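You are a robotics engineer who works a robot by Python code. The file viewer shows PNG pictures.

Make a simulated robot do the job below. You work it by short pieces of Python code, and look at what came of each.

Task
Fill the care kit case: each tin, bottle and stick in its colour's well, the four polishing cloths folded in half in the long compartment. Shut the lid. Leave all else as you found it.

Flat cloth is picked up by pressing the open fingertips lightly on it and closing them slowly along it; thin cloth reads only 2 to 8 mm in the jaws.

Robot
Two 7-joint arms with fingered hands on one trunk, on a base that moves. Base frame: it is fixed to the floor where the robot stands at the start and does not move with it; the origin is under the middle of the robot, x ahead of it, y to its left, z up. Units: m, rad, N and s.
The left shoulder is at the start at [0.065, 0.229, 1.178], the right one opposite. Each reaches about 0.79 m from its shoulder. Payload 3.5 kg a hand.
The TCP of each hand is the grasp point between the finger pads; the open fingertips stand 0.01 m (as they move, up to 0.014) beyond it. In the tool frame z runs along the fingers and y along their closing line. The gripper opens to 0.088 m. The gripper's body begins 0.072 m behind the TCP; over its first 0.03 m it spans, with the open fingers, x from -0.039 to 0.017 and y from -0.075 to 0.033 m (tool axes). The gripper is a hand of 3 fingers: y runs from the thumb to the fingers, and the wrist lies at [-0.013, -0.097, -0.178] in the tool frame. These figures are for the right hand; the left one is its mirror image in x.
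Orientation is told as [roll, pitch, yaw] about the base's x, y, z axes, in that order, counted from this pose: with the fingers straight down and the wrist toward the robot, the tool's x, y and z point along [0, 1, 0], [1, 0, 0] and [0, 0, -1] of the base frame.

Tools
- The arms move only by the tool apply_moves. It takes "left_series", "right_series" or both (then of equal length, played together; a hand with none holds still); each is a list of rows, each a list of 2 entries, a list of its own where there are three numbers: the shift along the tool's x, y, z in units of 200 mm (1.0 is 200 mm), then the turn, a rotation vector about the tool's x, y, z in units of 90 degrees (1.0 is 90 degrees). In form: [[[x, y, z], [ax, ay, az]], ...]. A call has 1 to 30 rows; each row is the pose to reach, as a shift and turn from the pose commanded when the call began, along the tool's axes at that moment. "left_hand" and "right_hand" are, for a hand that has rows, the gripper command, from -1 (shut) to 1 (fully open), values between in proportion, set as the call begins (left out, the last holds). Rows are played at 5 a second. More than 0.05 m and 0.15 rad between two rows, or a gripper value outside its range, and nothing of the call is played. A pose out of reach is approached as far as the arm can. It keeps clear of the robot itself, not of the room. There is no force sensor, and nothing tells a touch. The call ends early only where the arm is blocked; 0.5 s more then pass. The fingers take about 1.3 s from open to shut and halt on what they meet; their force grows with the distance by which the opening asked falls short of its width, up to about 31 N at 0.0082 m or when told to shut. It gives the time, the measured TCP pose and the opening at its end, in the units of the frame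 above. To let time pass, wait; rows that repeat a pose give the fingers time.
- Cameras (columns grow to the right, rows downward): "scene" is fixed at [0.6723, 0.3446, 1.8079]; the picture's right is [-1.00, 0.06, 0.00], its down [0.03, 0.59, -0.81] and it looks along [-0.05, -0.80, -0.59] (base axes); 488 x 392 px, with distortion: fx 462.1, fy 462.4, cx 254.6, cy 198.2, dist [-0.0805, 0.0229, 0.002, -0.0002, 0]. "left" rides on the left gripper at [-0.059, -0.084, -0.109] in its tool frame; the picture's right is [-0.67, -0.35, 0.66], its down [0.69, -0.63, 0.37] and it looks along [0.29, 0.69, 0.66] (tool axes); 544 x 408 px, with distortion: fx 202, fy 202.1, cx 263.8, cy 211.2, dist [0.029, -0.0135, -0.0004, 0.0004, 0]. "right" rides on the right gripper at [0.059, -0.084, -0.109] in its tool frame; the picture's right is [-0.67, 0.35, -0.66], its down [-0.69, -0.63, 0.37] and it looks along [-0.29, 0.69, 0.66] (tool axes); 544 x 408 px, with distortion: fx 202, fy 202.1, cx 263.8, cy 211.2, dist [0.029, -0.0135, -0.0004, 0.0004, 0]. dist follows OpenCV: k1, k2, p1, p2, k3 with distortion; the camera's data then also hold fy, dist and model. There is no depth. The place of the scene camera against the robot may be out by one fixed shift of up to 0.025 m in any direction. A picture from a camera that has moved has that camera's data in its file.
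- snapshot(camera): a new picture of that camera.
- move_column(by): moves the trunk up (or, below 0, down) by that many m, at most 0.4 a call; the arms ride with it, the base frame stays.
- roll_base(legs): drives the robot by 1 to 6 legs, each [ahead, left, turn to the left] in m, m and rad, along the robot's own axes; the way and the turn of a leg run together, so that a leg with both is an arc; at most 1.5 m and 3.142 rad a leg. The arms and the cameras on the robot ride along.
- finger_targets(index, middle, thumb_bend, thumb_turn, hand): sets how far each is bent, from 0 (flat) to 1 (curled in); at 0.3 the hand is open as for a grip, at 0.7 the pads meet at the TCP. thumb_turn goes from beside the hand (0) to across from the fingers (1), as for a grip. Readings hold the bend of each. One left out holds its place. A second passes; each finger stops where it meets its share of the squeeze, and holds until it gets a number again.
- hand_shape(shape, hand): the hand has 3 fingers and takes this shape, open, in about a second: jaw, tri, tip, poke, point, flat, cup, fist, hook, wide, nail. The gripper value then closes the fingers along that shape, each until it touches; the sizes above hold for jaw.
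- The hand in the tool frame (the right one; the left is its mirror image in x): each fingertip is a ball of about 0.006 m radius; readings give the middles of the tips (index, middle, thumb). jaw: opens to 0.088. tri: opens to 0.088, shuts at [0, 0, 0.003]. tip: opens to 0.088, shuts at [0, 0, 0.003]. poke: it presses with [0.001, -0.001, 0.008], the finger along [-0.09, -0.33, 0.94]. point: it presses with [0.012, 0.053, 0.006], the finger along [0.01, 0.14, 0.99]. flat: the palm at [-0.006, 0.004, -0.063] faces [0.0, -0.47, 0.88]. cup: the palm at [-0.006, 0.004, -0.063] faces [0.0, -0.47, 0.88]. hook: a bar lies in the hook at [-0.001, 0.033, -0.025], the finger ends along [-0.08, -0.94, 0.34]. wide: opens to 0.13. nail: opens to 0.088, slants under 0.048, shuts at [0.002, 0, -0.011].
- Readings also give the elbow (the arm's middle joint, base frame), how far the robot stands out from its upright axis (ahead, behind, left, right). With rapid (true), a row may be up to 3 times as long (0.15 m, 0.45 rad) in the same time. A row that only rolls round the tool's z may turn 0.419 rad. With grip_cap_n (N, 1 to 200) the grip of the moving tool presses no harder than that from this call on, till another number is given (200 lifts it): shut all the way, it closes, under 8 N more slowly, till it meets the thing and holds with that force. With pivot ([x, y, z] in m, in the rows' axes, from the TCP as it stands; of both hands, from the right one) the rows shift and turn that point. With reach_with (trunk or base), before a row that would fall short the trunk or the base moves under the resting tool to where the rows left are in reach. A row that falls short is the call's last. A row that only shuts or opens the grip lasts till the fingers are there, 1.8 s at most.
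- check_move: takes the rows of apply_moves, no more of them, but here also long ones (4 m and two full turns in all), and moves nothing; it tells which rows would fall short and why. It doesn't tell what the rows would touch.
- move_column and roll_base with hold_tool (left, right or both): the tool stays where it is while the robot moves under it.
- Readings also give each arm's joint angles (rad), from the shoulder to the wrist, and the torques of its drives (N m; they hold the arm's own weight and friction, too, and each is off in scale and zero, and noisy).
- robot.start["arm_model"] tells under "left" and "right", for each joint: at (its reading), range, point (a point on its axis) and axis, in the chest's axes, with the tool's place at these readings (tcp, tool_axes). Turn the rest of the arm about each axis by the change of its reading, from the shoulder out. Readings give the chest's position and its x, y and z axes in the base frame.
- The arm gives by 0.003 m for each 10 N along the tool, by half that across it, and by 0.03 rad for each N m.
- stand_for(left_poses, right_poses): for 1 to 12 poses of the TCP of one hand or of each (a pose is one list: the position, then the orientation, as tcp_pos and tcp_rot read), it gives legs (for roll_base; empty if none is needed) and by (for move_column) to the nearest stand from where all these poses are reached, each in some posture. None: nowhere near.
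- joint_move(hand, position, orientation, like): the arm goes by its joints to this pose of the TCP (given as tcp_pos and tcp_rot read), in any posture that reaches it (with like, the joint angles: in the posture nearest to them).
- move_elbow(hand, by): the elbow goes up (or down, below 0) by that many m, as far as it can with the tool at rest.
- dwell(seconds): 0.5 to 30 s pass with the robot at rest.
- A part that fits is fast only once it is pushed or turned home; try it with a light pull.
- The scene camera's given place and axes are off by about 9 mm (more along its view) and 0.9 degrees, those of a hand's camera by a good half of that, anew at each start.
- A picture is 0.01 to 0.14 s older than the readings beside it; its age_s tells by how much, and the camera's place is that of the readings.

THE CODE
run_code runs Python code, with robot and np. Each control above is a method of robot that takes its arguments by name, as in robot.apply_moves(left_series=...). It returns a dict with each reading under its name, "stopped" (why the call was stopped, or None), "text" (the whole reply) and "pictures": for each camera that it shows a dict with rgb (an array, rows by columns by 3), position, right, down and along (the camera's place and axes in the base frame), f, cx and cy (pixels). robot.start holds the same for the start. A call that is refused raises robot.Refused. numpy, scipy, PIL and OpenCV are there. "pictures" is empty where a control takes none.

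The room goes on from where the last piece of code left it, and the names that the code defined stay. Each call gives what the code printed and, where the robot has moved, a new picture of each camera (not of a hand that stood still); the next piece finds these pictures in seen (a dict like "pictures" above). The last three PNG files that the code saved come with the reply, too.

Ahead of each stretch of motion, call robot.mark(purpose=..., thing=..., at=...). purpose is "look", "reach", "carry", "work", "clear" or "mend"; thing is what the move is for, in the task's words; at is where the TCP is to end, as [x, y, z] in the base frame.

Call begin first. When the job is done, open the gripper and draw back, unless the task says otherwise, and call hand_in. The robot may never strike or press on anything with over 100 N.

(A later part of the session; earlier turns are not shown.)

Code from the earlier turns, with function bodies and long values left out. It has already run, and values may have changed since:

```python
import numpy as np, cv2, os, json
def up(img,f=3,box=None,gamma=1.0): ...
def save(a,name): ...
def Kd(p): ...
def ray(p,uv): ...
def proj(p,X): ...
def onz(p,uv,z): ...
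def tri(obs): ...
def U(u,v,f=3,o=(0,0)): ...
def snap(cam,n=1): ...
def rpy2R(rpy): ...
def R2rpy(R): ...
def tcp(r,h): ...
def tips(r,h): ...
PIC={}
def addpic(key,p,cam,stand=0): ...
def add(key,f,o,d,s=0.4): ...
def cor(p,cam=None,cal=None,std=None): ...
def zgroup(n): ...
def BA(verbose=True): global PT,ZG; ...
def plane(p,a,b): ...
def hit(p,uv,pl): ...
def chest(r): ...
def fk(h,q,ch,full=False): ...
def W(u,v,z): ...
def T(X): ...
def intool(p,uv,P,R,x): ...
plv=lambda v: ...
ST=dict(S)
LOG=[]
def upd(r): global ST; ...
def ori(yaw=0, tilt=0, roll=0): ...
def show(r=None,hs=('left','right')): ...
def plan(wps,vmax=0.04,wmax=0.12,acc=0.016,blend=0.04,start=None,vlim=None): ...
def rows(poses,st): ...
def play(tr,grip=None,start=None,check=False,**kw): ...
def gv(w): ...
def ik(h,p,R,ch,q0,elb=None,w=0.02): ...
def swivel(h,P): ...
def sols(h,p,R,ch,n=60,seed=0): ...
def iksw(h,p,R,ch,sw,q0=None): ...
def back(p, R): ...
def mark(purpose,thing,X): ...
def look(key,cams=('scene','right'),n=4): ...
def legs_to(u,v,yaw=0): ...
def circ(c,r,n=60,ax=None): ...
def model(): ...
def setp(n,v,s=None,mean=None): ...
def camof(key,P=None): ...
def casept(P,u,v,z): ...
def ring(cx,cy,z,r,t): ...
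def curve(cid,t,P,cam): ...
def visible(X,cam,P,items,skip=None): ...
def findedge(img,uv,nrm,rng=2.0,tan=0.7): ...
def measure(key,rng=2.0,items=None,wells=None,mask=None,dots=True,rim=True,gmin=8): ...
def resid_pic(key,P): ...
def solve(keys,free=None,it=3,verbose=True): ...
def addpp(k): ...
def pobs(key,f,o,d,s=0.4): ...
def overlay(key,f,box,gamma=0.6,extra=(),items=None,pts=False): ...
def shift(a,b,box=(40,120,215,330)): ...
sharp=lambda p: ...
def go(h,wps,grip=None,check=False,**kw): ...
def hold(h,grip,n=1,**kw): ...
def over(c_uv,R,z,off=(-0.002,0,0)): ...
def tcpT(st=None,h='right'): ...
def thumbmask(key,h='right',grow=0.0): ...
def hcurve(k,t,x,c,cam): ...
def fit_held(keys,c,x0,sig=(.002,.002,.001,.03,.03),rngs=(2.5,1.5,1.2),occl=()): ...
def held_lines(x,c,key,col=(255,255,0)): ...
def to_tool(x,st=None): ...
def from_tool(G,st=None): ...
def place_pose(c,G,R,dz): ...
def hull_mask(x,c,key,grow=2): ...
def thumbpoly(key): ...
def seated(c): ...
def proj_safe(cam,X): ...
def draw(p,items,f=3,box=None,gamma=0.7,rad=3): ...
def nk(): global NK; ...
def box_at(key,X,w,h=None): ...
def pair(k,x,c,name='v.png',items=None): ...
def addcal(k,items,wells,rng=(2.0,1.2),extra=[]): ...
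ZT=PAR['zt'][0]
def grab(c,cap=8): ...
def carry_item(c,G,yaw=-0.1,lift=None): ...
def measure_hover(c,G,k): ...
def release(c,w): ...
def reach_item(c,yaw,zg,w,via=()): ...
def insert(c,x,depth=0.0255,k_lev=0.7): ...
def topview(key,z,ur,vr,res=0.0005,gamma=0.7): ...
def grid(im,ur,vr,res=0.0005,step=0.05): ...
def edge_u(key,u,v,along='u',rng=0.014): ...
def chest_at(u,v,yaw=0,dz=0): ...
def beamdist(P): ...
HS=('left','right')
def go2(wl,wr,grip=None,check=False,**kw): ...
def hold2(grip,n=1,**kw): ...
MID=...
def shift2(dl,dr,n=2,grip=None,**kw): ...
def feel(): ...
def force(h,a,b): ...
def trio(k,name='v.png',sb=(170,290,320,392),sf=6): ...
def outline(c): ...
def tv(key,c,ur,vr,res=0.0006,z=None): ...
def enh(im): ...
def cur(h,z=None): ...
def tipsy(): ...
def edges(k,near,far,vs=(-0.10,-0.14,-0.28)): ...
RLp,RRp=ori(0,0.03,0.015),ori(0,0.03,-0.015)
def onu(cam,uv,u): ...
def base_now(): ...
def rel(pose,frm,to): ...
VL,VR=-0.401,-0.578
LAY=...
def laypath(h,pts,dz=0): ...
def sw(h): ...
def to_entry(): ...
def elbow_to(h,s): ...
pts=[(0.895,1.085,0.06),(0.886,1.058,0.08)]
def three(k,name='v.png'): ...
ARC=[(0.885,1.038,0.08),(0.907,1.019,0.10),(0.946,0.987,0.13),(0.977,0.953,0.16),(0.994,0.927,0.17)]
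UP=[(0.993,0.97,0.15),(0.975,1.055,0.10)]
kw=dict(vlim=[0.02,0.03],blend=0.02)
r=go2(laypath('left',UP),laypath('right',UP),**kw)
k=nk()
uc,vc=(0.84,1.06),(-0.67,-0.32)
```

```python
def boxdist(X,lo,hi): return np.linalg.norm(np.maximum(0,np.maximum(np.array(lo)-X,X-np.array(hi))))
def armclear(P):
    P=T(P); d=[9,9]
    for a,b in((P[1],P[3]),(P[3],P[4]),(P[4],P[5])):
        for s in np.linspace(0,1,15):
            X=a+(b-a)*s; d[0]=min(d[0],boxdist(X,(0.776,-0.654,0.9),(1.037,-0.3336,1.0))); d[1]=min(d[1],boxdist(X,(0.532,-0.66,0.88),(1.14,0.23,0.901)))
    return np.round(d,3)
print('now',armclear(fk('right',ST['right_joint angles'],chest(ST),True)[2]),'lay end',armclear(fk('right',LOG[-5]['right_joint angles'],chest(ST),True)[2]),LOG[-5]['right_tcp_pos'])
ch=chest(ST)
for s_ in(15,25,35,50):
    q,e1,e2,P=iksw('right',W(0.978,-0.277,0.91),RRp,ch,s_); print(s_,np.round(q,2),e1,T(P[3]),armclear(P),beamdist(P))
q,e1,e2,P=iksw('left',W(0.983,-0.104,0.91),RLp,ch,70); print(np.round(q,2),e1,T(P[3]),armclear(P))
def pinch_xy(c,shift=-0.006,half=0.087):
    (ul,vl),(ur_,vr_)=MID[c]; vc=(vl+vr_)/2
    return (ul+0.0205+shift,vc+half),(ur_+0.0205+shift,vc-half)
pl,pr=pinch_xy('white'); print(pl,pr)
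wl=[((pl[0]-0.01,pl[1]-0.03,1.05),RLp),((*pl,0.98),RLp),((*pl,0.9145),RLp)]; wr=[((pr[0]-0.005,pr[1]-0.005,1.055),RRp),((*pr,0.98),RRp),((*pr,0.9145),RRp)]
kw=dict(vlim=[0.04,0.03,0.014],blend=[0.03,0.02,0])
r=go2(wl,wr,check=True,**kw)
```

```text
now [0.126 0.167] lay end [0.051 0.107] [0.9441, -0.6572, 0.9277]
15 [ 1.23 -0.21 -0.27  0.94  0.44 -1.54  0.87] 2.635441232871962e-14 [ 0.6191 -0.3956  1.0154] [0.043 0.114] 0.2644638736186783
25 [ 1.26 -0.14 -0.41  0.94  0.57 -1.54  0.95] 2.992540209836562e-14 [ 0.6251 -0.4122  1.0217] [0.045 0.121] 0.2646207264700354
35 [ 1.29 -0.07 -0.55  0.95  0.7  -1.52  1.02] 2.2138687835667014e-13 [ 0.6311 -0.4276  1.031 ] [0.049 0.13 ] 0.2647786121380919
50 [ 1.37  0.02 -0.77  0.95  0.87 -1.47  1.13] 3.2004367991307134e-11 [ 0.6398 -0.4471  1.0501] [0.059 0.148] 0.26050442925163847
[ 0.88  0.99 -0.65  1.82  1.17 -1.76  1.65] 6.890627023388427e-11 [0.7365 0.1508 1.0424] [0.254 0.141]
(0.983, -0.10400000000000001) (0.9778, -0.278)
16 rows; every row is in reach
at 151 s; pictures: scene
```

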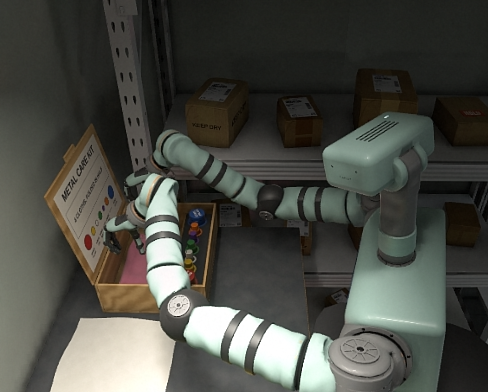

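```python
print(pl,pr,kw)
print(wl,wr)
print(LAY, ARC if 'ARC' in globals() else None)
s=robot.snapshot(camera='scene')
from PIL import Image
Image.fromarray(s['pictures']['scene']['rgb']).resize((976,784),Image.LANCZOS).save('sc.png')
```

```text
(0.983, -0.10400000000000001) (0.9778, -0.278) {'vlim': [0.04, 0.03, 0.014], 'blend': [0.03, 0.02, 0]}
[((0.973, -0.134, 1.05), array([[ 0.081 ,  0.9962,  0.0311],
       [ 0.9966, -0.0814,  0.0125],
       [ 0.015 ,  0.03  , -0.9994]])), ((0.983, -0.10400000000000001, 0.98), array([[ 0.081 ,  0.9962,  0.0311],
       [ 0.9966, -0.0814,  0.0125],
       [ 0.015 ,  0.03  , -0.9994]])), ((0.983, -0.10400000000000001, 0.9145), array([[ 0.081 ,  0.9962,  0.0311],
       [ 0.9966, -0.0814,  0.0125],
       [ 0.015 ,  0.03  , -0.9994]]))] [((0.9728, -0.28300000000000003, 1.055), array([[ 0.0818,  0.9962,  0.0287],
       [ 0.9965, -0.0814, -0.0174],
       [-0.015 ,  0.03  , -0.9994]])), ((0.9778, -0.278, 0.98), array([[ 0.0818,  0.9962,  0.0287],
       [ 0.9965, -0.0814, -0.0174],
       [-0.015 ,  0.03  , -0.9994]])), ((0.9778, -0.278, 0.9145), array([[ 0.0818,  0.9962,  0.0287],
       [ 0.9965, -0.0814, -0.0174],
       [-0.015 ,  0.03  , -0.9994]]))]
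[(0.893, 1.155, 0.05), (0.893, 1.078, 0.08), (0.88, 1.045, 0.1), (0.905, 1.025, 0.12), (0.945, 0.988, 0.15), (0.977, 0.952, 0.18), (0.995, 0.924, 0.2)] [(0.885, 1.038, 0.08), (0.907, 1.019, 0.1), (0.946, 0.987, 0.13), (0.977, 0.953, 0.16), (0.994, 0.927, 0.17)]
at 151 s; pictures: sc.png
```

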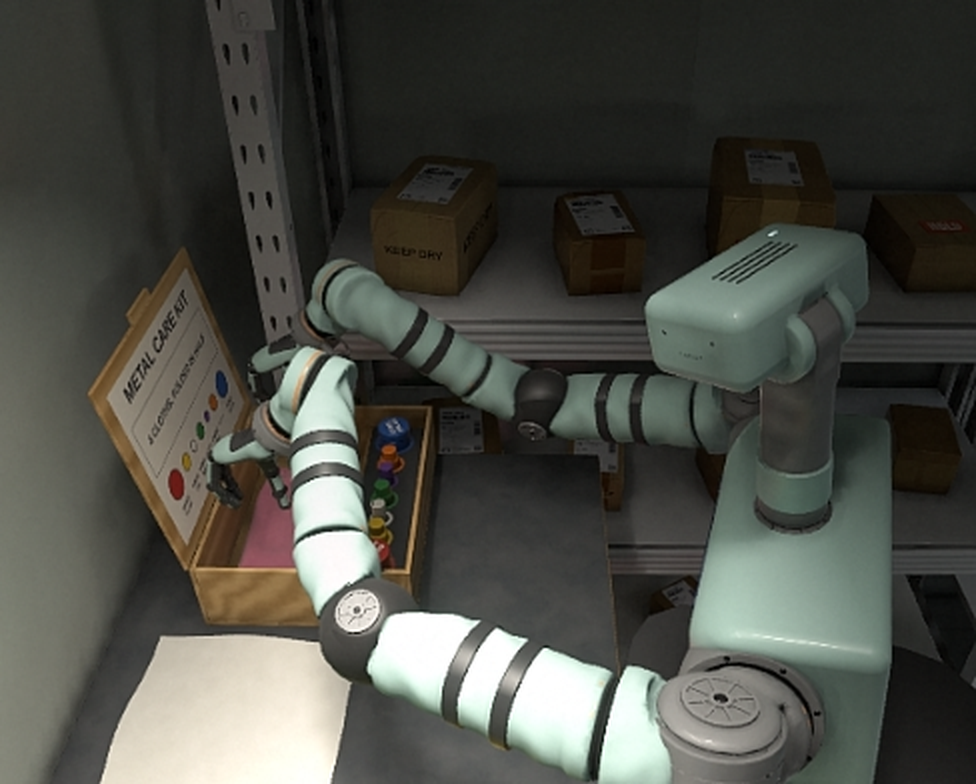

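```python
for s_ in (24,30,35,45):
    for p,R in wr:
        q,e1,e2,P=iksw('right',W(*p),R,chest(ST),s_,np.array(ST['right_joint angles']))
        print(s_,p,np.round([e1,e2],4),armclear(P),round(beamdist(P),3),np.round(T(P[3]),3),np.round(T(P[4]),3),np.round(T(P[5]),3))
```

```text
24 (0.9728, -0.28300000000000003, 1.055) [0. 0.] [0.127 0.188] 0.266 [ 0.649 -0.409  1.089] [ 0.733 -0.375  1.12 ] [ 0.871 -0.293  1.23 ]
24 (0.9778, -0.278, 0.98) [0. 0.] [0.085 0.15 ] 0.265 [ 0.637 -0.41   1.051] [ 0.725 -0.375  1.068] [ 0.876 -0.288  1.155]
24 (0.9778, -0.278, 0.9145) [0. 0.] [0.047 0.121] 0.265 [ 0.625 -0.411  1.022] [ 0.714 -0.377  1.027] [ 0.876 -0.288  1.09 ]
30 (0.9728, -0.28300000000000003, 1.055) [0. 0.] [0.131 0.193] 0.266 [ 0.652 -0.42   1.094] [ 0.735 -0.384  1.124] [ 0.871 -0.293  1.23 ]
30 (0.9778, -0.278, 0.98) [0. 0.] [0.087 0.155] 0.265 [ 0.641 -0.42   1.056] [ 0.728 -0.383  1.073] [ 0.876 -0.288  1.155]
30 (0.9778, -0.278, 0.9145) [0. 0.] [0.05  0.126] 0.265 [ 0.629 -0.421  1.027] [ 0.717 -0.385  1.031] [ 0.876 -0.288  1.09 ]
35 (0.9728, -0.28300000000000003, 1.055) [0. 0.] [0.135 0.199] 0.267 [ 0.654 -0.429  1.1  ] [ 0.737 -0.391  1.129] [ 0.871 -0.293  1.23 ]
35 (0.9778, -0.278, 0.98) [0. 0.] [0.09 0.16] 0.266 [ 0.643 -0.429  1.061] [ 0.73  -0.39   1.077] [ 0.876 -0.288  1.155]
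35 (0.9778, -0.278, 0.9145) [0. 0.] [0.052 0.131] 0.265 [ 0.632 -0.429  1.032] [ 0.72  -0.391  1.035] [ 0.876 -0.288  1.09 ]
45 (0.9728, -0.28300000000000003, 1.055) [0. 0.] [0.144 0.212] 0.264 [ 0.656 -0.444  1.113] [ 0.739 -0.404  1.14 ] [ 0.871 -0.293  1.23 ]
45 (0.9778, -0.278, 0.98) [0. 0.] [0.098 0.173] 0.263 [ 0.648 -0.443  1.074] [ 0.733 -0.402  1.088] [ 0.876 -0.288  1.155]
45 (0.9778, -0.278, 0.9145) [0. 0.] [0.058 0.143] 0.262 [ 0.638 -0.442  1.044] [ 0.725 -0.402  1.046] [ 0.876 -0.288  1.09 ]
at 151 s; pictures: none, as the robot has not moved
```

```python
mark('reach','white cloth',W(0.98,-0.19,0.91))
wl2=wl[:2]+[((pl[0],pl[1],0.922),wl[2][1])]; wr2=wr[:2]+[((pr[0],pr[1],0.922),wr[2][1])]
r=go2(wl2,wr2,**dict(kw)); show(); print(tipsy(), sw('left'),sw('right'))
print(armclear(fk('right',ST['right_joint angles'],chest(ST),True)[2]))
A0=dict(ST)
k=nk(); look(k,('scene','right','left'),n=2); three(k); print(k)
```

```text
left uvz [ 0.9815 -0.1034  0.9208] rpy [ 0.016  -0.03   -0.0025] w 0.0423 elbow [0.739 0.157 1.06 ] q [0.934, 1.044, -0.702, 1.852, 1.22, -1.766, 1.689]
right uvz [ 0.9777 -0.277   0.923 ] rpy [-0.012  -0.028  -0.0005] w 0.0426 elbow [ 0.639 -0.448  1.052] q [1.368, 0.03, -0.726, 0.991, 0.881, -1.529, 1.138]
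t 155.3 base [ 0.3524 -0.2038] -0.3045 chest [ 0.3711 -0.2042  1.147 ] [0.9171, -0.3716, -0.1446] [0.66, 0.25, 0.53, 0.31]
l [  6.9   6.4 -49.4] z[3.5 3.8 1.5] tcp[0.9815 0.9208] | r [  6.4   7.  -50. ] z[2.5 1.5 0.6] tcp[0.9777 0.923 ] 73 48
[0.067 0.151]
56
at 155 s; pictures: scene, right, left, v.png
```

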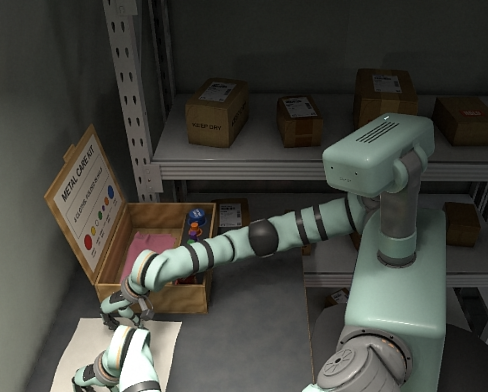

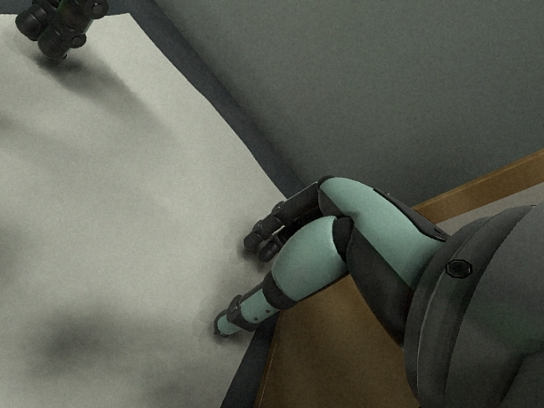

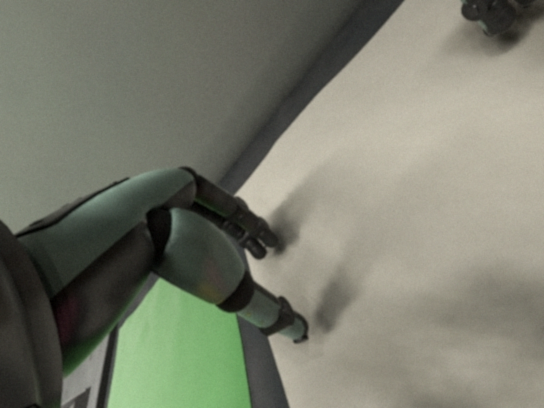

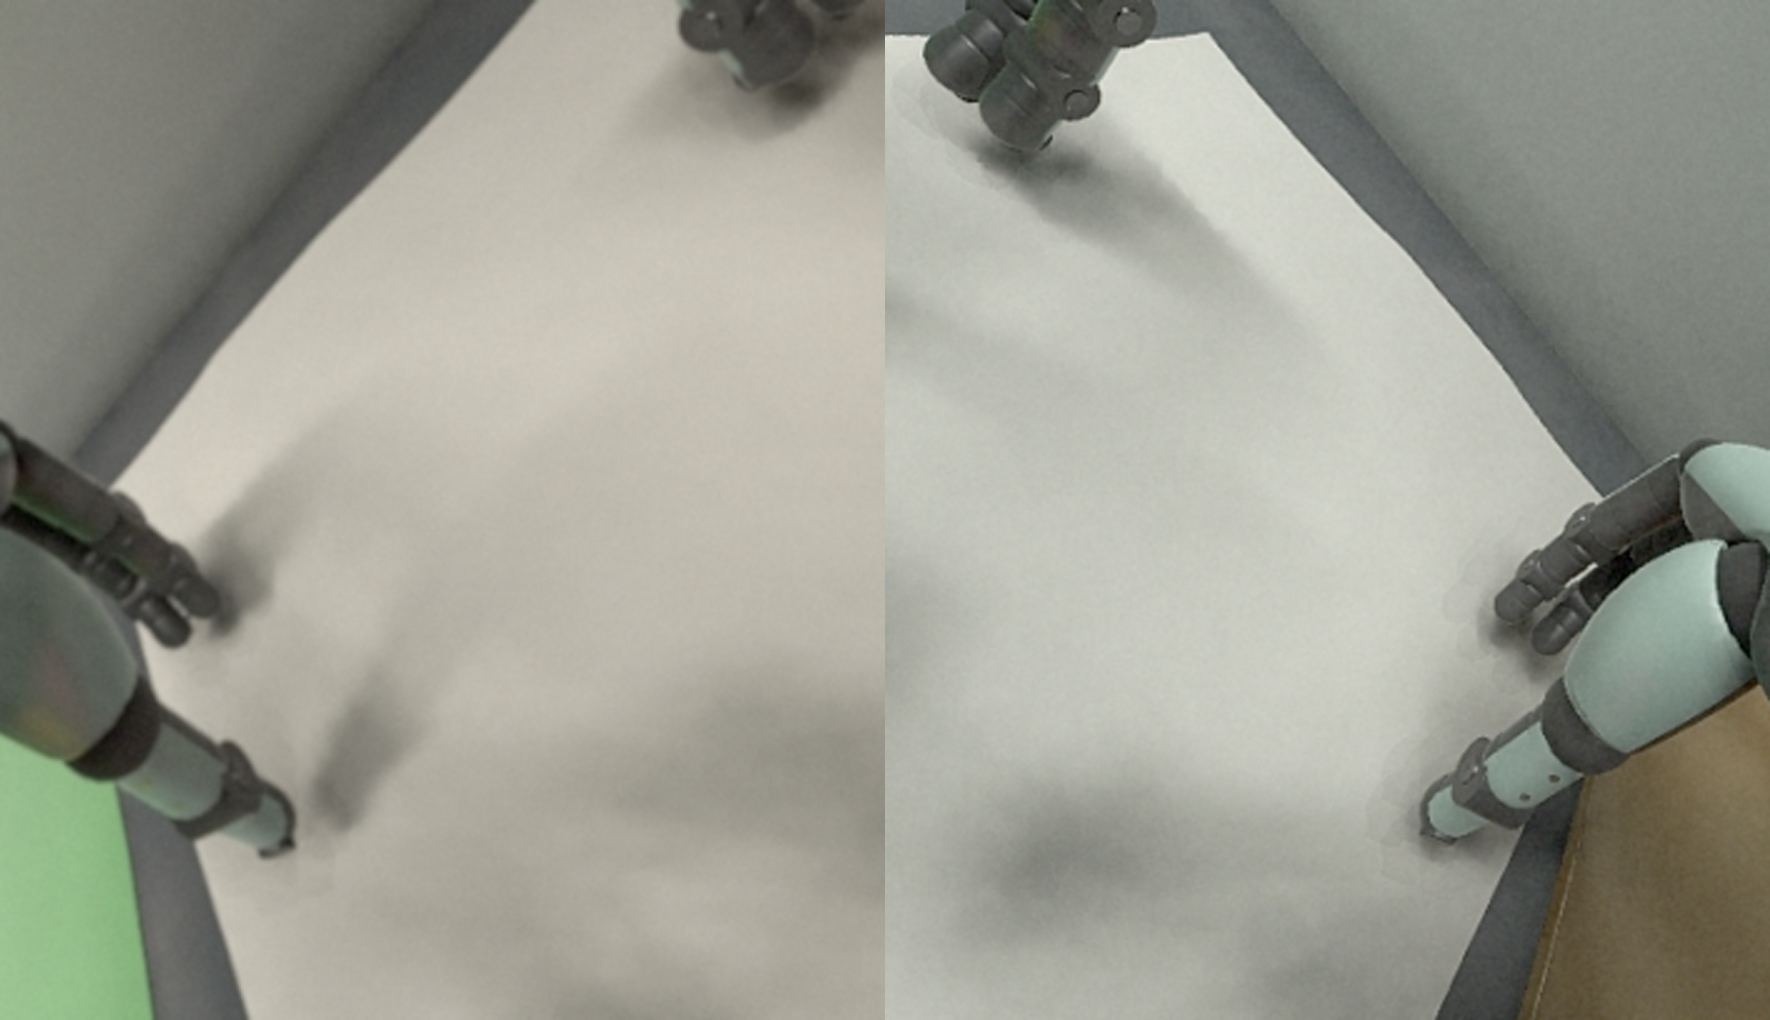

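```python
print(outline('white'))
ur=(0.82,1.12); vr=(-0.34,-0.04)
ims=[tv(c+k,'white',ur,vr,0.0005) for c in 'lrs']
save(np.hstack(ims),'v.png')
edges(k,0.842,1.09,vs=(-0.09,-0.12,-0.16,-0.2,-0.24,-0.28,-0.30))
```

```text
[[ 0.8346 -0.3094]
 [ 1.0873 -0.3152]
 [ 1.0981 -0.0633]
 [ 0.8373 -0.0604]
 [ 0.8346 -0.3094]]
-0.09 {'l': [nan, 1.0943], 'r': [nan, 1.0908], 's': [nan, nan]}
-0.12 {'l': [nan, 1.095], 'r': [nan, 1.0918], 's': [nan, nan]}
-0.16 {'l': [nan, 1.0995], 'r': [nan, 1.0968], 's': [0.844, 1.0963]}
-0.2 {'l': [nan, 1.0988], 'r': [nan, 1.0958], 's': [0.843, 1.0968]}
-0.24 {'l': [nan, 1.0938], 'r': [nan, 1.0908], 's': [0.8432, 1.0912]}
-0.28 {'l': [nan, 1.0885], 'r': [nan, 1.0863], 's': [0.8388, 1.0868]}
-0.3 {'l': [nan, 1.088], 'r': [nan, nan], 's': [0.8362, 1.0872]}
at 155 s; pictures: v.png
```

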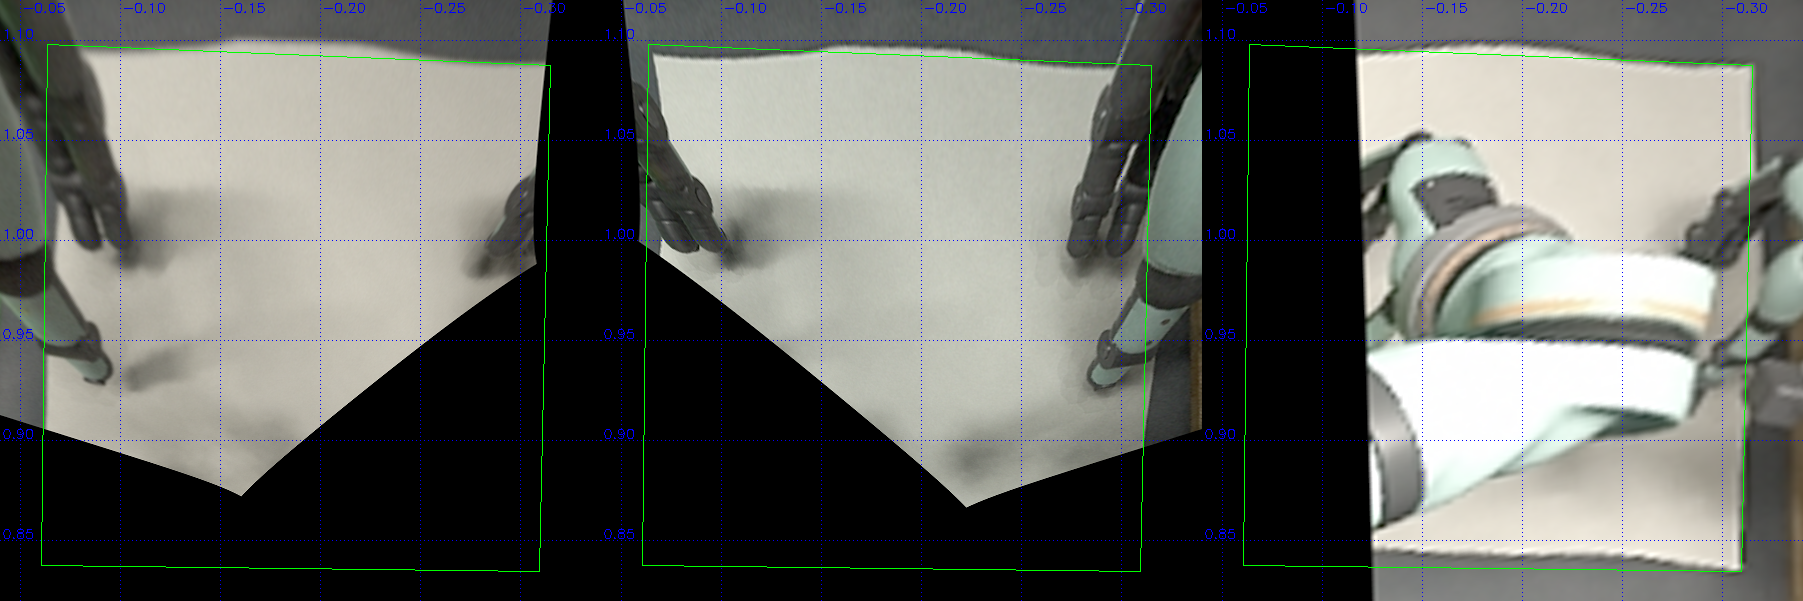

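```python
zp=0.9085
zL=tcpT(h='left')[0][2]; zR=tcpT(h='right')[0][2]
r=shift2((0.0005,0,zp-zL),(0,0,zp-zR),n=3); print(tipsy())
print('F',force('left',A0,ST),force('right',A0,ST))
```

```text
l [  6.9   6.4 -49.4] z[3.5 3.8 1.5] tcp[0.9823 0.9106] | r [  6.4   7.  -50. ] z[2.5 1.5 0.6] tcp[0.9778 0.9105]
F [ 4.8373 -3.9257  2.8034] [0.1875 0.4039 4.2654]
at 156 s; pictures: scene, right, left
```

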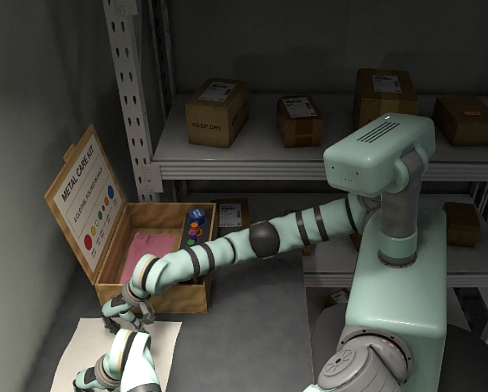

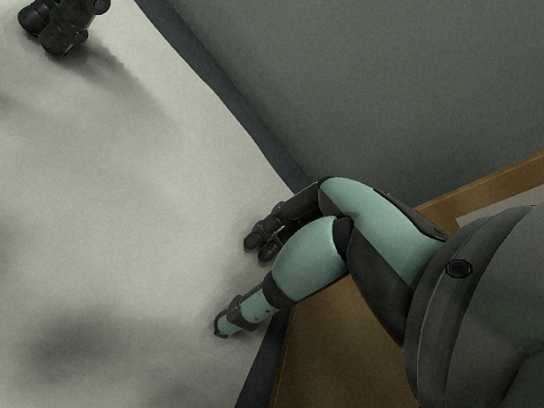

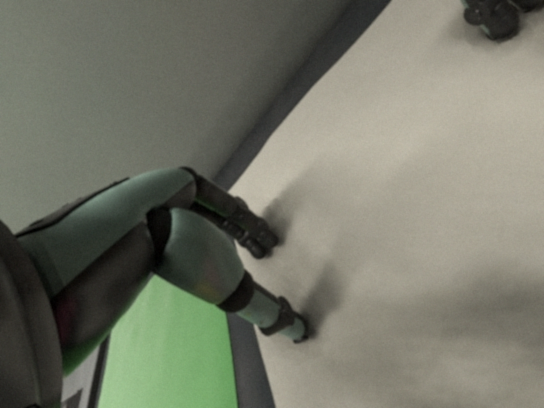

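```python
mark('work','white cloth',W(0.98,-0.19,0.91))
upd(robot.finger_targets(thumb_bend=0.76,hand='right')); print(tipsy())
upd(robot.finger_targets(thumb_bend=0.76,hand='left')); print(tipsy())
print(ST['left_grip_width'],ST['right_grip_width'],ST['left_bend'],ST['right_bend'])
k=nk(); look(k,('scene','right','left'),n=2); three(k); print(k)
```

```text
l [  5.6   6.3 -49.7] z[3.4 3.7 0.4] tcp[0.982  0.9102] | r [ 6.4  7.  -2.5] z[2.5 1.5 0.8] tcp[0.9768 0.9104]
l [ 6.3  6.3 -5.2] z[3.  3.7 2.2] tcp[0.9814 0.9105] | r [ 6.4  7.  -1.1] z[2.5 1.5 1. ] tcp[0.9767 0.9105]
0.0 0.0 [0.69, 0.69, 0.66, 1.0] [0.69, 0.7, 0.73, 1.0]
57
at 159 s; pictures: scene, right, left, v.png
```

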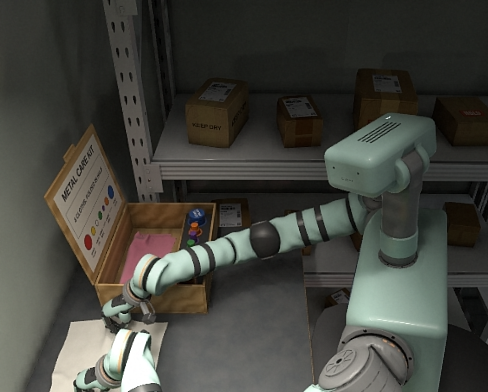

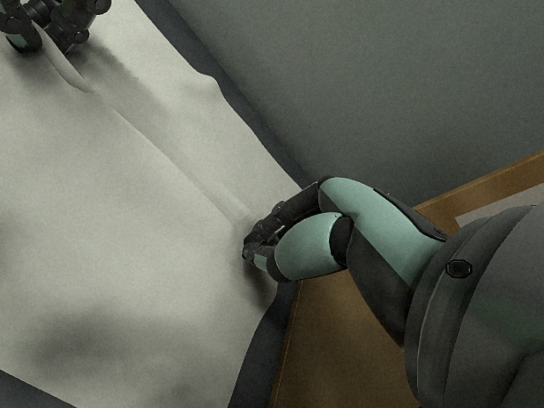

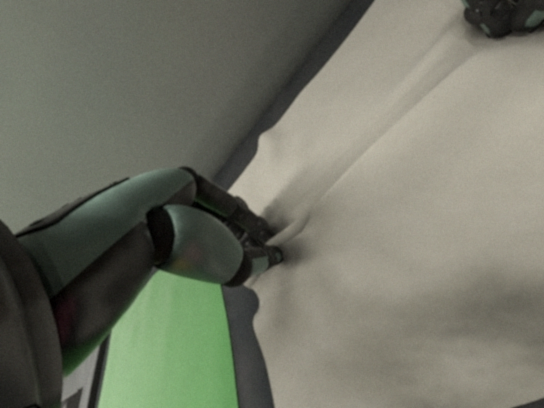

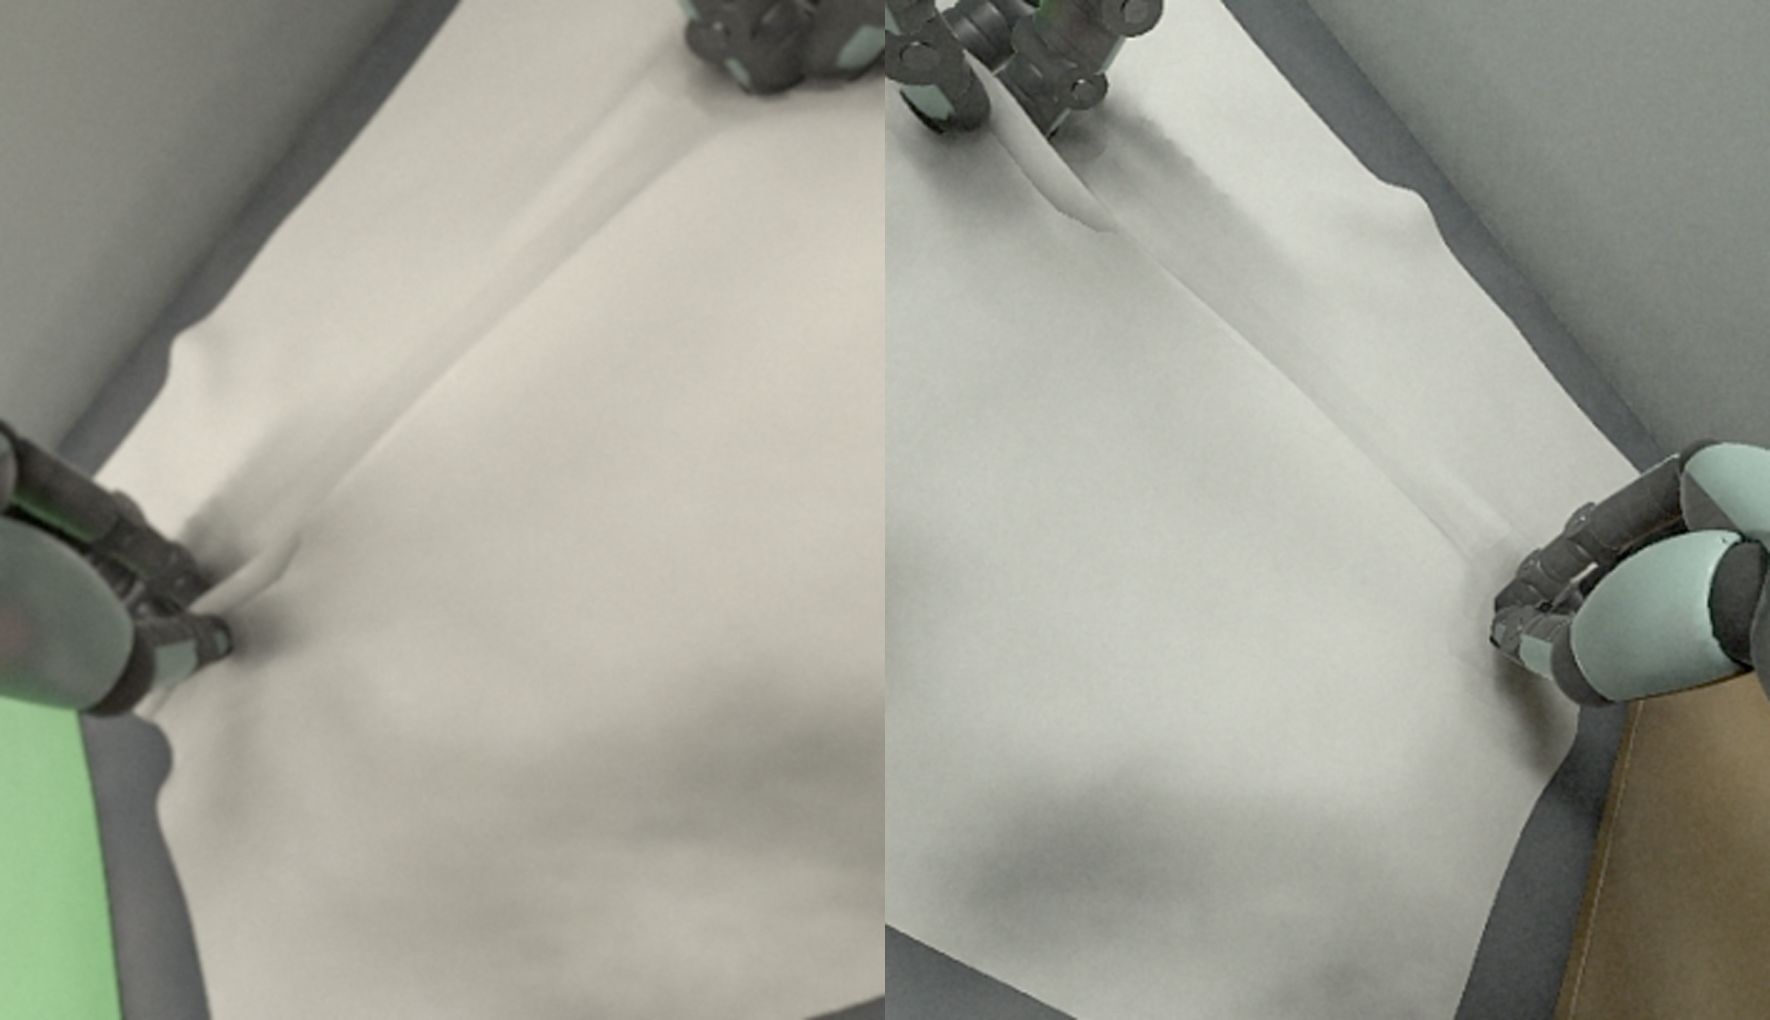

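```python
a=up(PIC['r'+k]['rgb'],7,(190,180,320,330),0.6); b=up(PIC['l'+k]['rgb'],7,(420,0,544,70),0.6); c=up(PIC['s'+k]['rgb'],8,(70,290,180,360),0.7)
H=a.shape[0]; b=np.pad(b,((0,0),(0,c.shape[1]-b.shape[1]),(0,0))); bc=np.vstack([b,c])[:H]; bc=np.pad(bc,((0,H-bc.shape[0]),(0,0),(0,0)))
save(np.hstack([a,bc]),'z.png')
save(np.hstack([tv(c+k,'white',ur,vr,0.0005) for c in 'lrs']),'v.png')
edges(k,0.875,1.094,vs=(-0.09,-0.12,-0.16,-0.2,-0.24,-0.28,-0.30))
```

```text
-0.09 {'l': [nan, 1.0945], 'r': [nan, 1.0905], 's': [nan, nan]}
-0.12 {'l': [nan, 1.096], 'r': [nan, 1.092], 's': [nan, nan]}
-0.16 {'l': [nan, nan], 'r': [nan, nan], 's': [0.8678, 1.1023]}
-0.2 {'l': [nan, nan], 'r': [nan, 1.1038], 's': [0.8752, nan]}
-0.24 {'l': [nan, nan], 'r': [nan, 1.1018], 's': [0.8748, 1.1028]}
-0.28 {'l': [nan, nan], 'r': [nan, 1.1035], 's': [0.8718, nan]}
-0.3 {'l': [nan, nan], 'r': [nan, 1.1048], 's': [0.8695, nan]}
at 159 s; pictures: z.png, v.png
```

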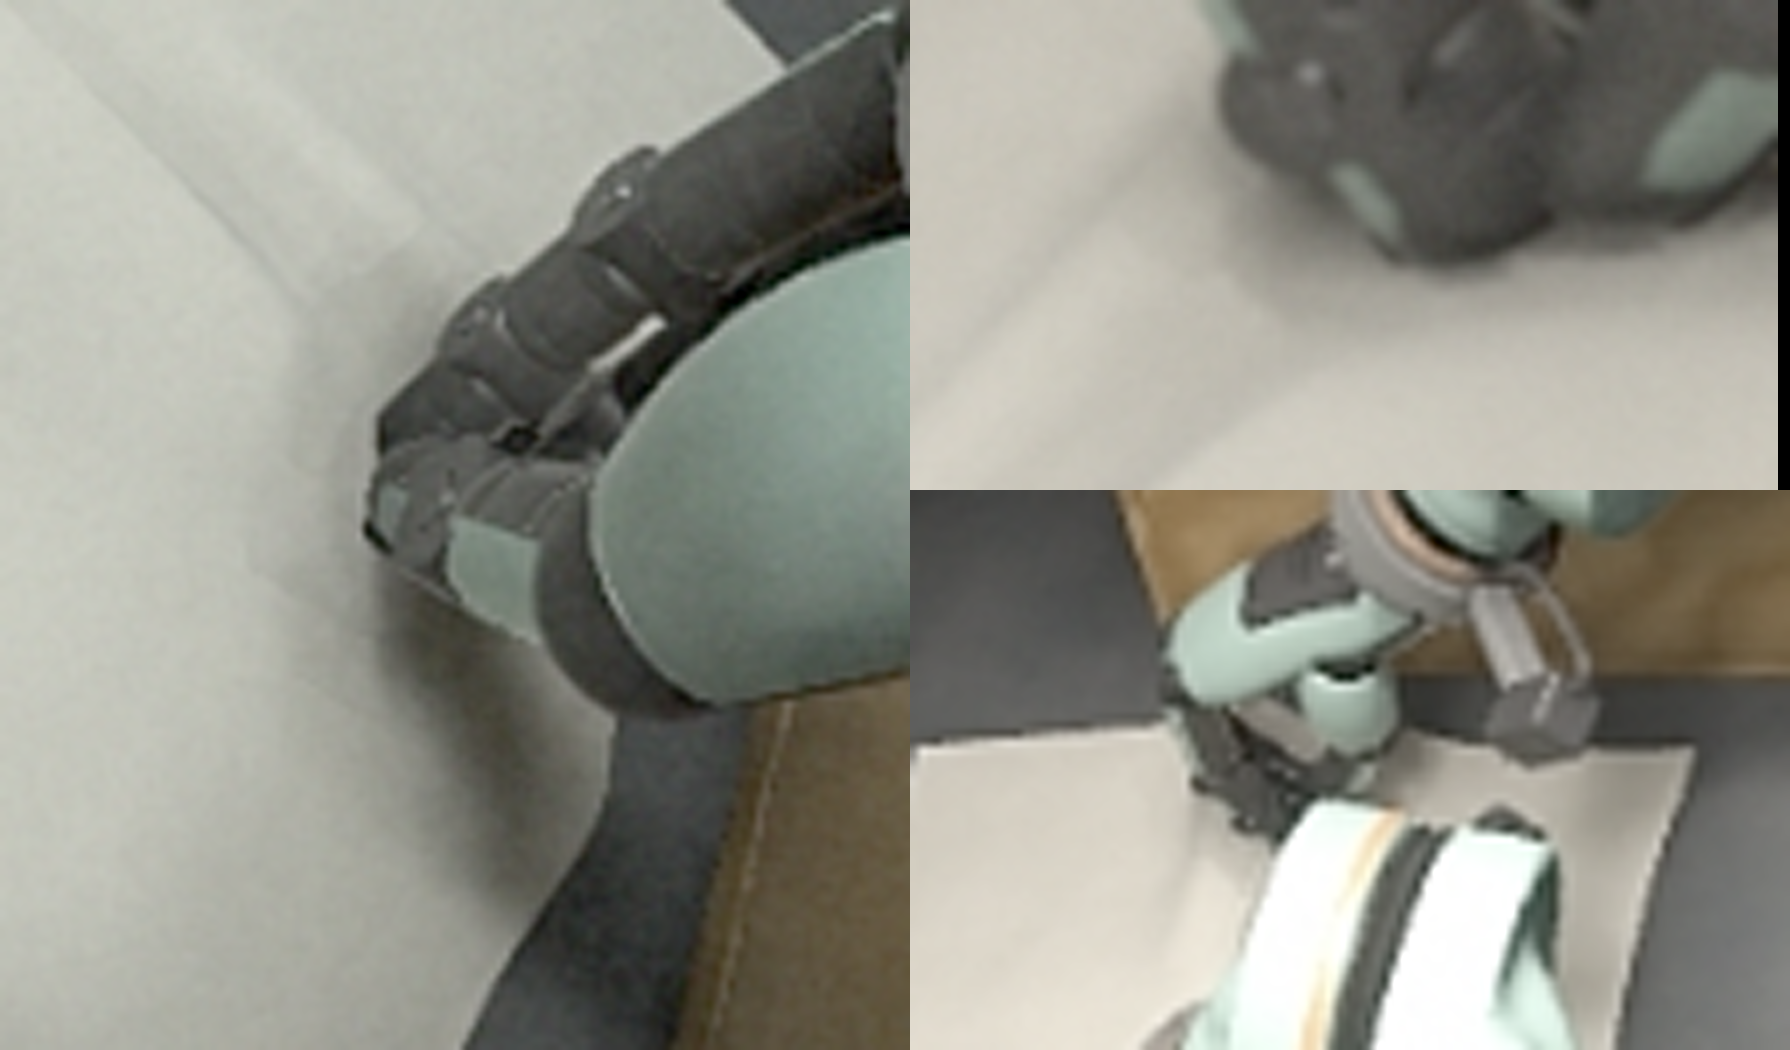

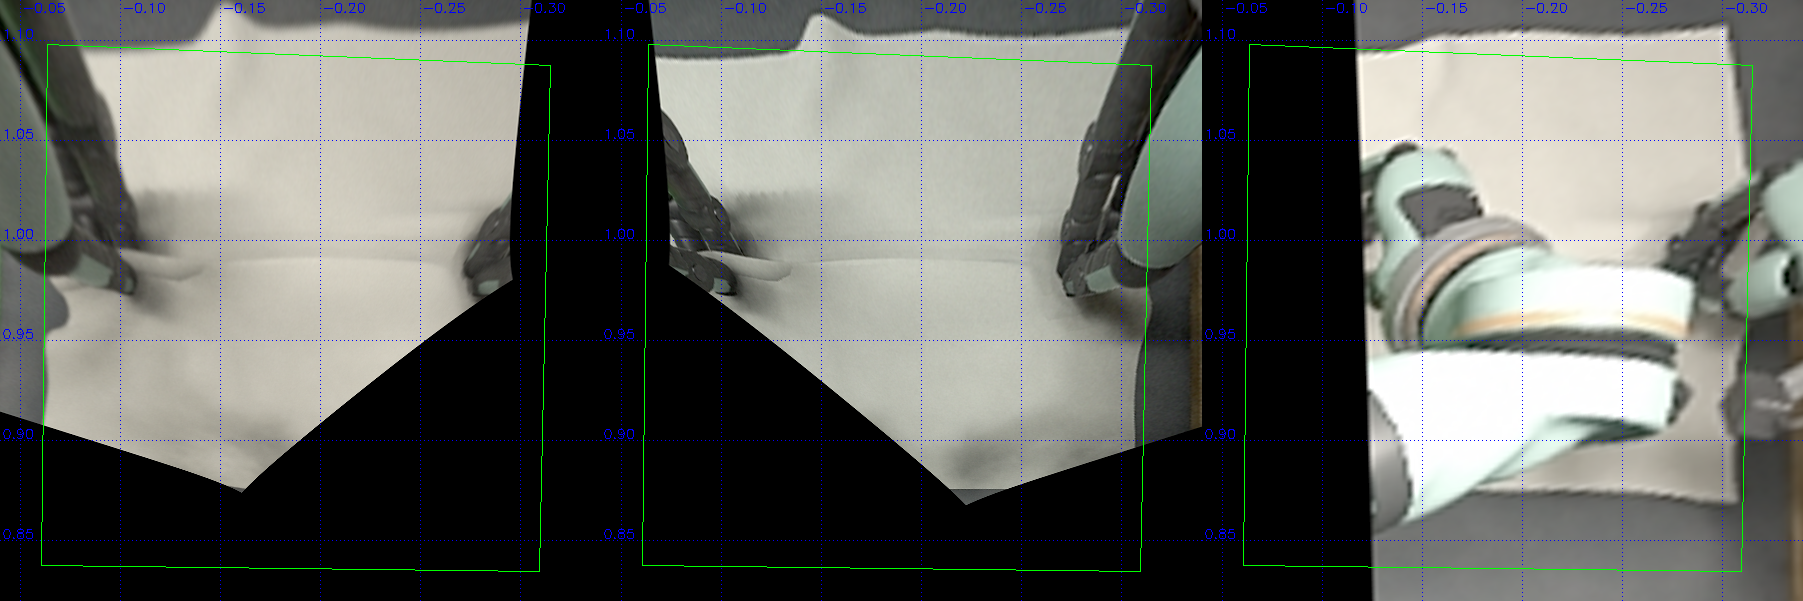

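```python
for i in range(38,58):
    for c in 'rs':
        key=c+str(i)
        if key in PIC and 'st' in PIC[key]:
            s=PIC[key]['st']
            out=f"{i} t{s['clock']:.0f} "
            for h in HS:
                ft=np.array(s[h+'_fingertips'])*1000; p,R=tcp(s,h)
                low=np.round(((p+ft@R.T/1000)[:,2]-0.006-ZT)*1000,1)
                out+=f"| {h[0]} x{np.round(ft[:,0],1)} y{np.round(ft[:,1],1)} z{np.round(ft[:,2],1)} h{low} {s.get(h+'_bend')} "
            print(out); break
```

```text
38 t96 | l x[-5.3  8.7  0.5] y[ 29.4  34.2 -29.7] z[3.2 2.8 2.5] h[0.6 1.1 0.4] [0.49, 0.44, 0.47, 1.0] | r x[ 5.5 -9.6  0.4] y[ 26.8  30.1 -31.3] z[3.1 2.2 1.3] h[0.5 1.5 1.7] [0.5, 0.48, 0.47, 1.0] 
39 t98 | l x[-5.1  8.8 -0.3] y[ 32.1  35.1 -38.2] z[3.1 2.7 1.9] h[0.7 1.1 0.7] [0.45, 0.43, 0.44, 0.99] | r x[ 5.3 -8.9  0.6] y[ 18.8  19.4 -18.2] z[2.6 2.7 2.8] h[1.2 1.1 0.5] [0.59, 0.58, 0.58, 1.0] 
40 t100 | l x[-5.1 10.1  0. ] y[ 32.1  32.2 -33.5] z[3.1 3.2 2.9] h[43.8 43.7 43.1] [0.45, 0.46, 0.46, 0.99] | r x[ 5.5 -9.3 -0.1] y[ 32.9  32.6 -33.7] z[2.6 3.2 2.4] h[44.5 43.9 44. ] [0.46, 0.46, 0.46, 0.99] 
41 t104 | l x[-5.7  9.2  0.9] y[ 8.1  8.6 -5.9] z[3.  3.2 1. ] h[0.6 0.4 2.4] [0.69, 0.68, 0.66, 1.0] | r x[ 3.6 -8.3  0.3] y[ 8.1  7.6 -7.2] z[2.3 3.2 1.6] h[1.3 0.4 1.7] [0.69, 0.69, 0.67, 1.0] 
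42 t106 | l x[-5.   8.8 -0.5] y[ 29.8  29.9 -30.8] z[3.7 4.  3.1] h[34.9 35.  35. ] [0.48, 0.48, 0.47, 1.0] | r x[ 5. -9.  0.] y[ 30.7  29.2 -31.5] z[3.7 4.5 2.6] h[35.  34.5 35.5] [0.48, 0.48, 0.48, 1.0] 
43 t108 | l x[-5.   8.8 -0.5] y[ 29.8  29.9 -30.8] z[3.7 4.  3.1] h[0.  0.1 0.3] [0.48, 0.48, 0.47, 1.0] | r x[ 5. -9.  0.] y[ 30.7  29.2 -31.5] z[3.7 4.5 2.6] h[ 0.2 -0.2  0.9] [0.48, 0.48, 0.48, 1.0] 
44 t114 | l x[-5.2  8.8  0. ] y[ 22.1  22.  -22.9] z[3.3 3.1 3.1] h[0.2 0.8 0.3] [0.56, 0.56, 0.56, 1.0] | r x[ 5.2 -8.3  0.6] y[ 26.1  26.1 -26.7] z[2.9 2.3 3.2] h[0.9 1.8 0.2] [0.52, 0.52, 0.52, 1.0] 
45 t119 | l x[-4.6 10.5  4.4] y[  7.3   7.8 -49.5] z[2.8 2.8 1.2] h[40.  40.  35.5] [0.69, 0.69, 0.35, 1.0] | r x[ 5.1 -8.2 -4.1] y[  7.5   7.7 -49.4] z[2.7 4.  1.4] h[39.9 38.6 35.6] [0.7, 0.68, 0.35, 1.0] 
46 t122 | l x[-4.6 10.5  4.7] y[  7.3   7.8 -45.3] z[2.8 2.8 2. ] h[ 4.   4.  -0.3] [0.69, 0.69, 0.34, 1.0] | r x[ 5.1 -8.2 -3.8] y[  7.5   7.7 -44.9] z[2.7 4.  1.7] h[4.4 3.2 0.4] [0.69, 0.68, 0.36, 1.0] 
47 t124 | l x[-4.6 10.5  3.5] y[  7.3   7.8 -49. ] z[2.8 2.8 0.6] h[3.4 3.7 3.9] [0.69, 0.69, 0.35, 1.0] | r x[ 5.1 -8.2 -4.3] y[  7.5   7.7 -49.4] z[2.7 4.  0.5] h[3.2 2.  3.3] [0.69, 0.68, 0.35, 1.0] 
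48 t126 | l x[-4.6 10.5  4.3] y[  7.3   7.8 -49.9] z[2.8 2.8 1.1] h[0.6 0.9 0.6] [0.69, 0.69, 0.35, 1.0] | r x[ 4.4 -8.7  1.8] y[ 8.1  8.3 -5.4] z[4.  4.3 1.4] h[-0.1 -0.3  2. ] [0.68, 0.68, 0.71, 1.0] 
49 t127 | l x[-4.7 10.5 -1.6] y[ 8.3  7.8 -6.9] z[3.9 2.8 2.1] h[-0.1  1.3  1.3] [0.67, 0.69, 0.72, 1.0] | r x[ 4.4 -8.7  2. ] y[ 8.1  8.3 -3.9] z[4.  4.3 2.1] h[-0.2 -0.3  1.3] [0.67, 0.68, 0.71, 1.0] 
50 t129 | l x[-4.8 10.5 -2.9] y[ 9.5  7.8 -1.2] z[3.6 2.8 1.1] h[143.4 144.4 145.6] [0.65, 0.69, 0.73, 1.0] | r x[ 5.5 -8.7  4.1] y[10.3  8.3 -1.5] z[4.  4.3 0.8] h[143.2 143.1 146.2] [0.65, 0.68, 0.73, 1.0] 
51 t136 | l x[-4.8 10.5 -2.9] y[ 9.5  7.8 -1.2] z[3.6 2.8 1.1] h[244.6 245.6 246.7] [0.65, 0.69, 0.73, 1.0] | r x[ 5.5 -8.7  4.1] y[10.3  8.3 -1.5] z[4.  4.3 0.8] h[244.3 244.1 246.9] [0.65, 0.68, 0.73, 1.0] 
52 t138 | l x[-4.8 10.5 -2.9] y[ 9.5  7.8 -1.2] z[3.6 2.8 1.1] h[244.5 245.5 246.5] [0.65, 0.69, 0.73, 1.0] | r x[ 5.5 -8.7  4.1] y[10.3  8.3 -1.5] z[4.  4.3 0.8] h[244.4 244.3 247. ] [0.65, 0.68, 0.73, 1.0] 
53 t141 | l x[-4.8 10.5 -2.9] y[ 9.5  7.8 -1.2] z[3.6 2.8 1.1] h[148.2 149.  149.8] [0.65, 0.69, 0.73, 1.0] | r x[ 5.5 -8.7  4.1] y[10.3  8.3 -1.5] z[4.  4.3 0.8] h[147.5 147.3 149.8] [0.65, 0.68, 0.73, 1.0] 
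54 t146 | l x[-4.8 10.5 -2.9] y[ 9.5  7.8 -1.2] z[3.6 2.8 1.1] h[18.1 18.9 18.8] [0.65, 0.69, 0.73, 1.0] | r x[ 5.5 -8.7  4.1] y[10.3  8.3 -1.5] z[4.  4.3 0.8] h[18.3 17.9 19.5] [0.65, 0.68, 0.73, 1.0] 
55 t151 | l x[-4.2  9.2  3.7] y[  6.9   6.4 -49.4] z[3.5 3.8 1.5] h[145.5 145.3 141.9] [0.69, 0.68, 0.34, 1.0] | r x[  4.9 -10.9  -4.7] y[  6.4   7.  -50. ] z[2.5 1.5 0.6] h[145.7 147.  142.1] [0.69, 0.7, 0.35, 1.0] 
56 t155 | l x[-4.2  9.2  3.7] y[  6.9   6.4 -49.4] z[3.5 3.8 1.5] h[10.4 10.3 10.8] [0.69, 0.69, 0.34, 1.0] | r x[  4.9 -10.9  -4.7] y[  6.4   7.  -50. ] z[2.5 1.5 0.6] h[13.6 14.8 14. ] [0.69, 0.7, 0.35, 1.0] 
57 t158 | l x[-4.7  9.8 -1.5] y[ 6.3  6.3 -5.2] z[3.  3.7 2.2] h[0.6 0.1 1.1] [0.69, 0.69, 0.66, 1.0] | r x[  4.9 -10.9   2. ] y[ 6.4  7.  -1.1] z[2.5 1.5 1. ] h[1.1 2.3 2.4] [0.69, 0.7, 0.73, 1.0]
at 159 s; pictures: none, as the robot has not moved
```

```python
def tiph(h,s=None):
    s=s or ST; ft=np.array(s[h+'_fingertips']); p,R=tcp(s,h)
    return np.round(((p+ft@R.T)[:,2]-0.006-ZT)*1000,1)
mark('mend','white cloth',W(0.977,-0.278,0.91))
upd(robot.finger_targets(thumb_bend=0.3,hand='right')); print(tipsy(),tiph('left'),tiph('right'))
k=nk(); look(k,('scene','right','left'),n=2); three(k,'z.png'); print(k)
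save(np.hstack([tv(c+k,'white',ur,vr,0.0005) for c in 'lrs']),'v.png')
```

```text
l [ 8.2  6.3 -4.5] z[3.5 3.7 1.9] tcp[0.9815 0.9105] | r [  6.2   7.  -42.8] z[2.9 1.5 2.4] tcp[0.9777 0.9105] [0.1 0.1 1.4] [ 0.6  2.3 -0. ]
58
at 160 s; pictures: scene, right, z.png, v.png
```

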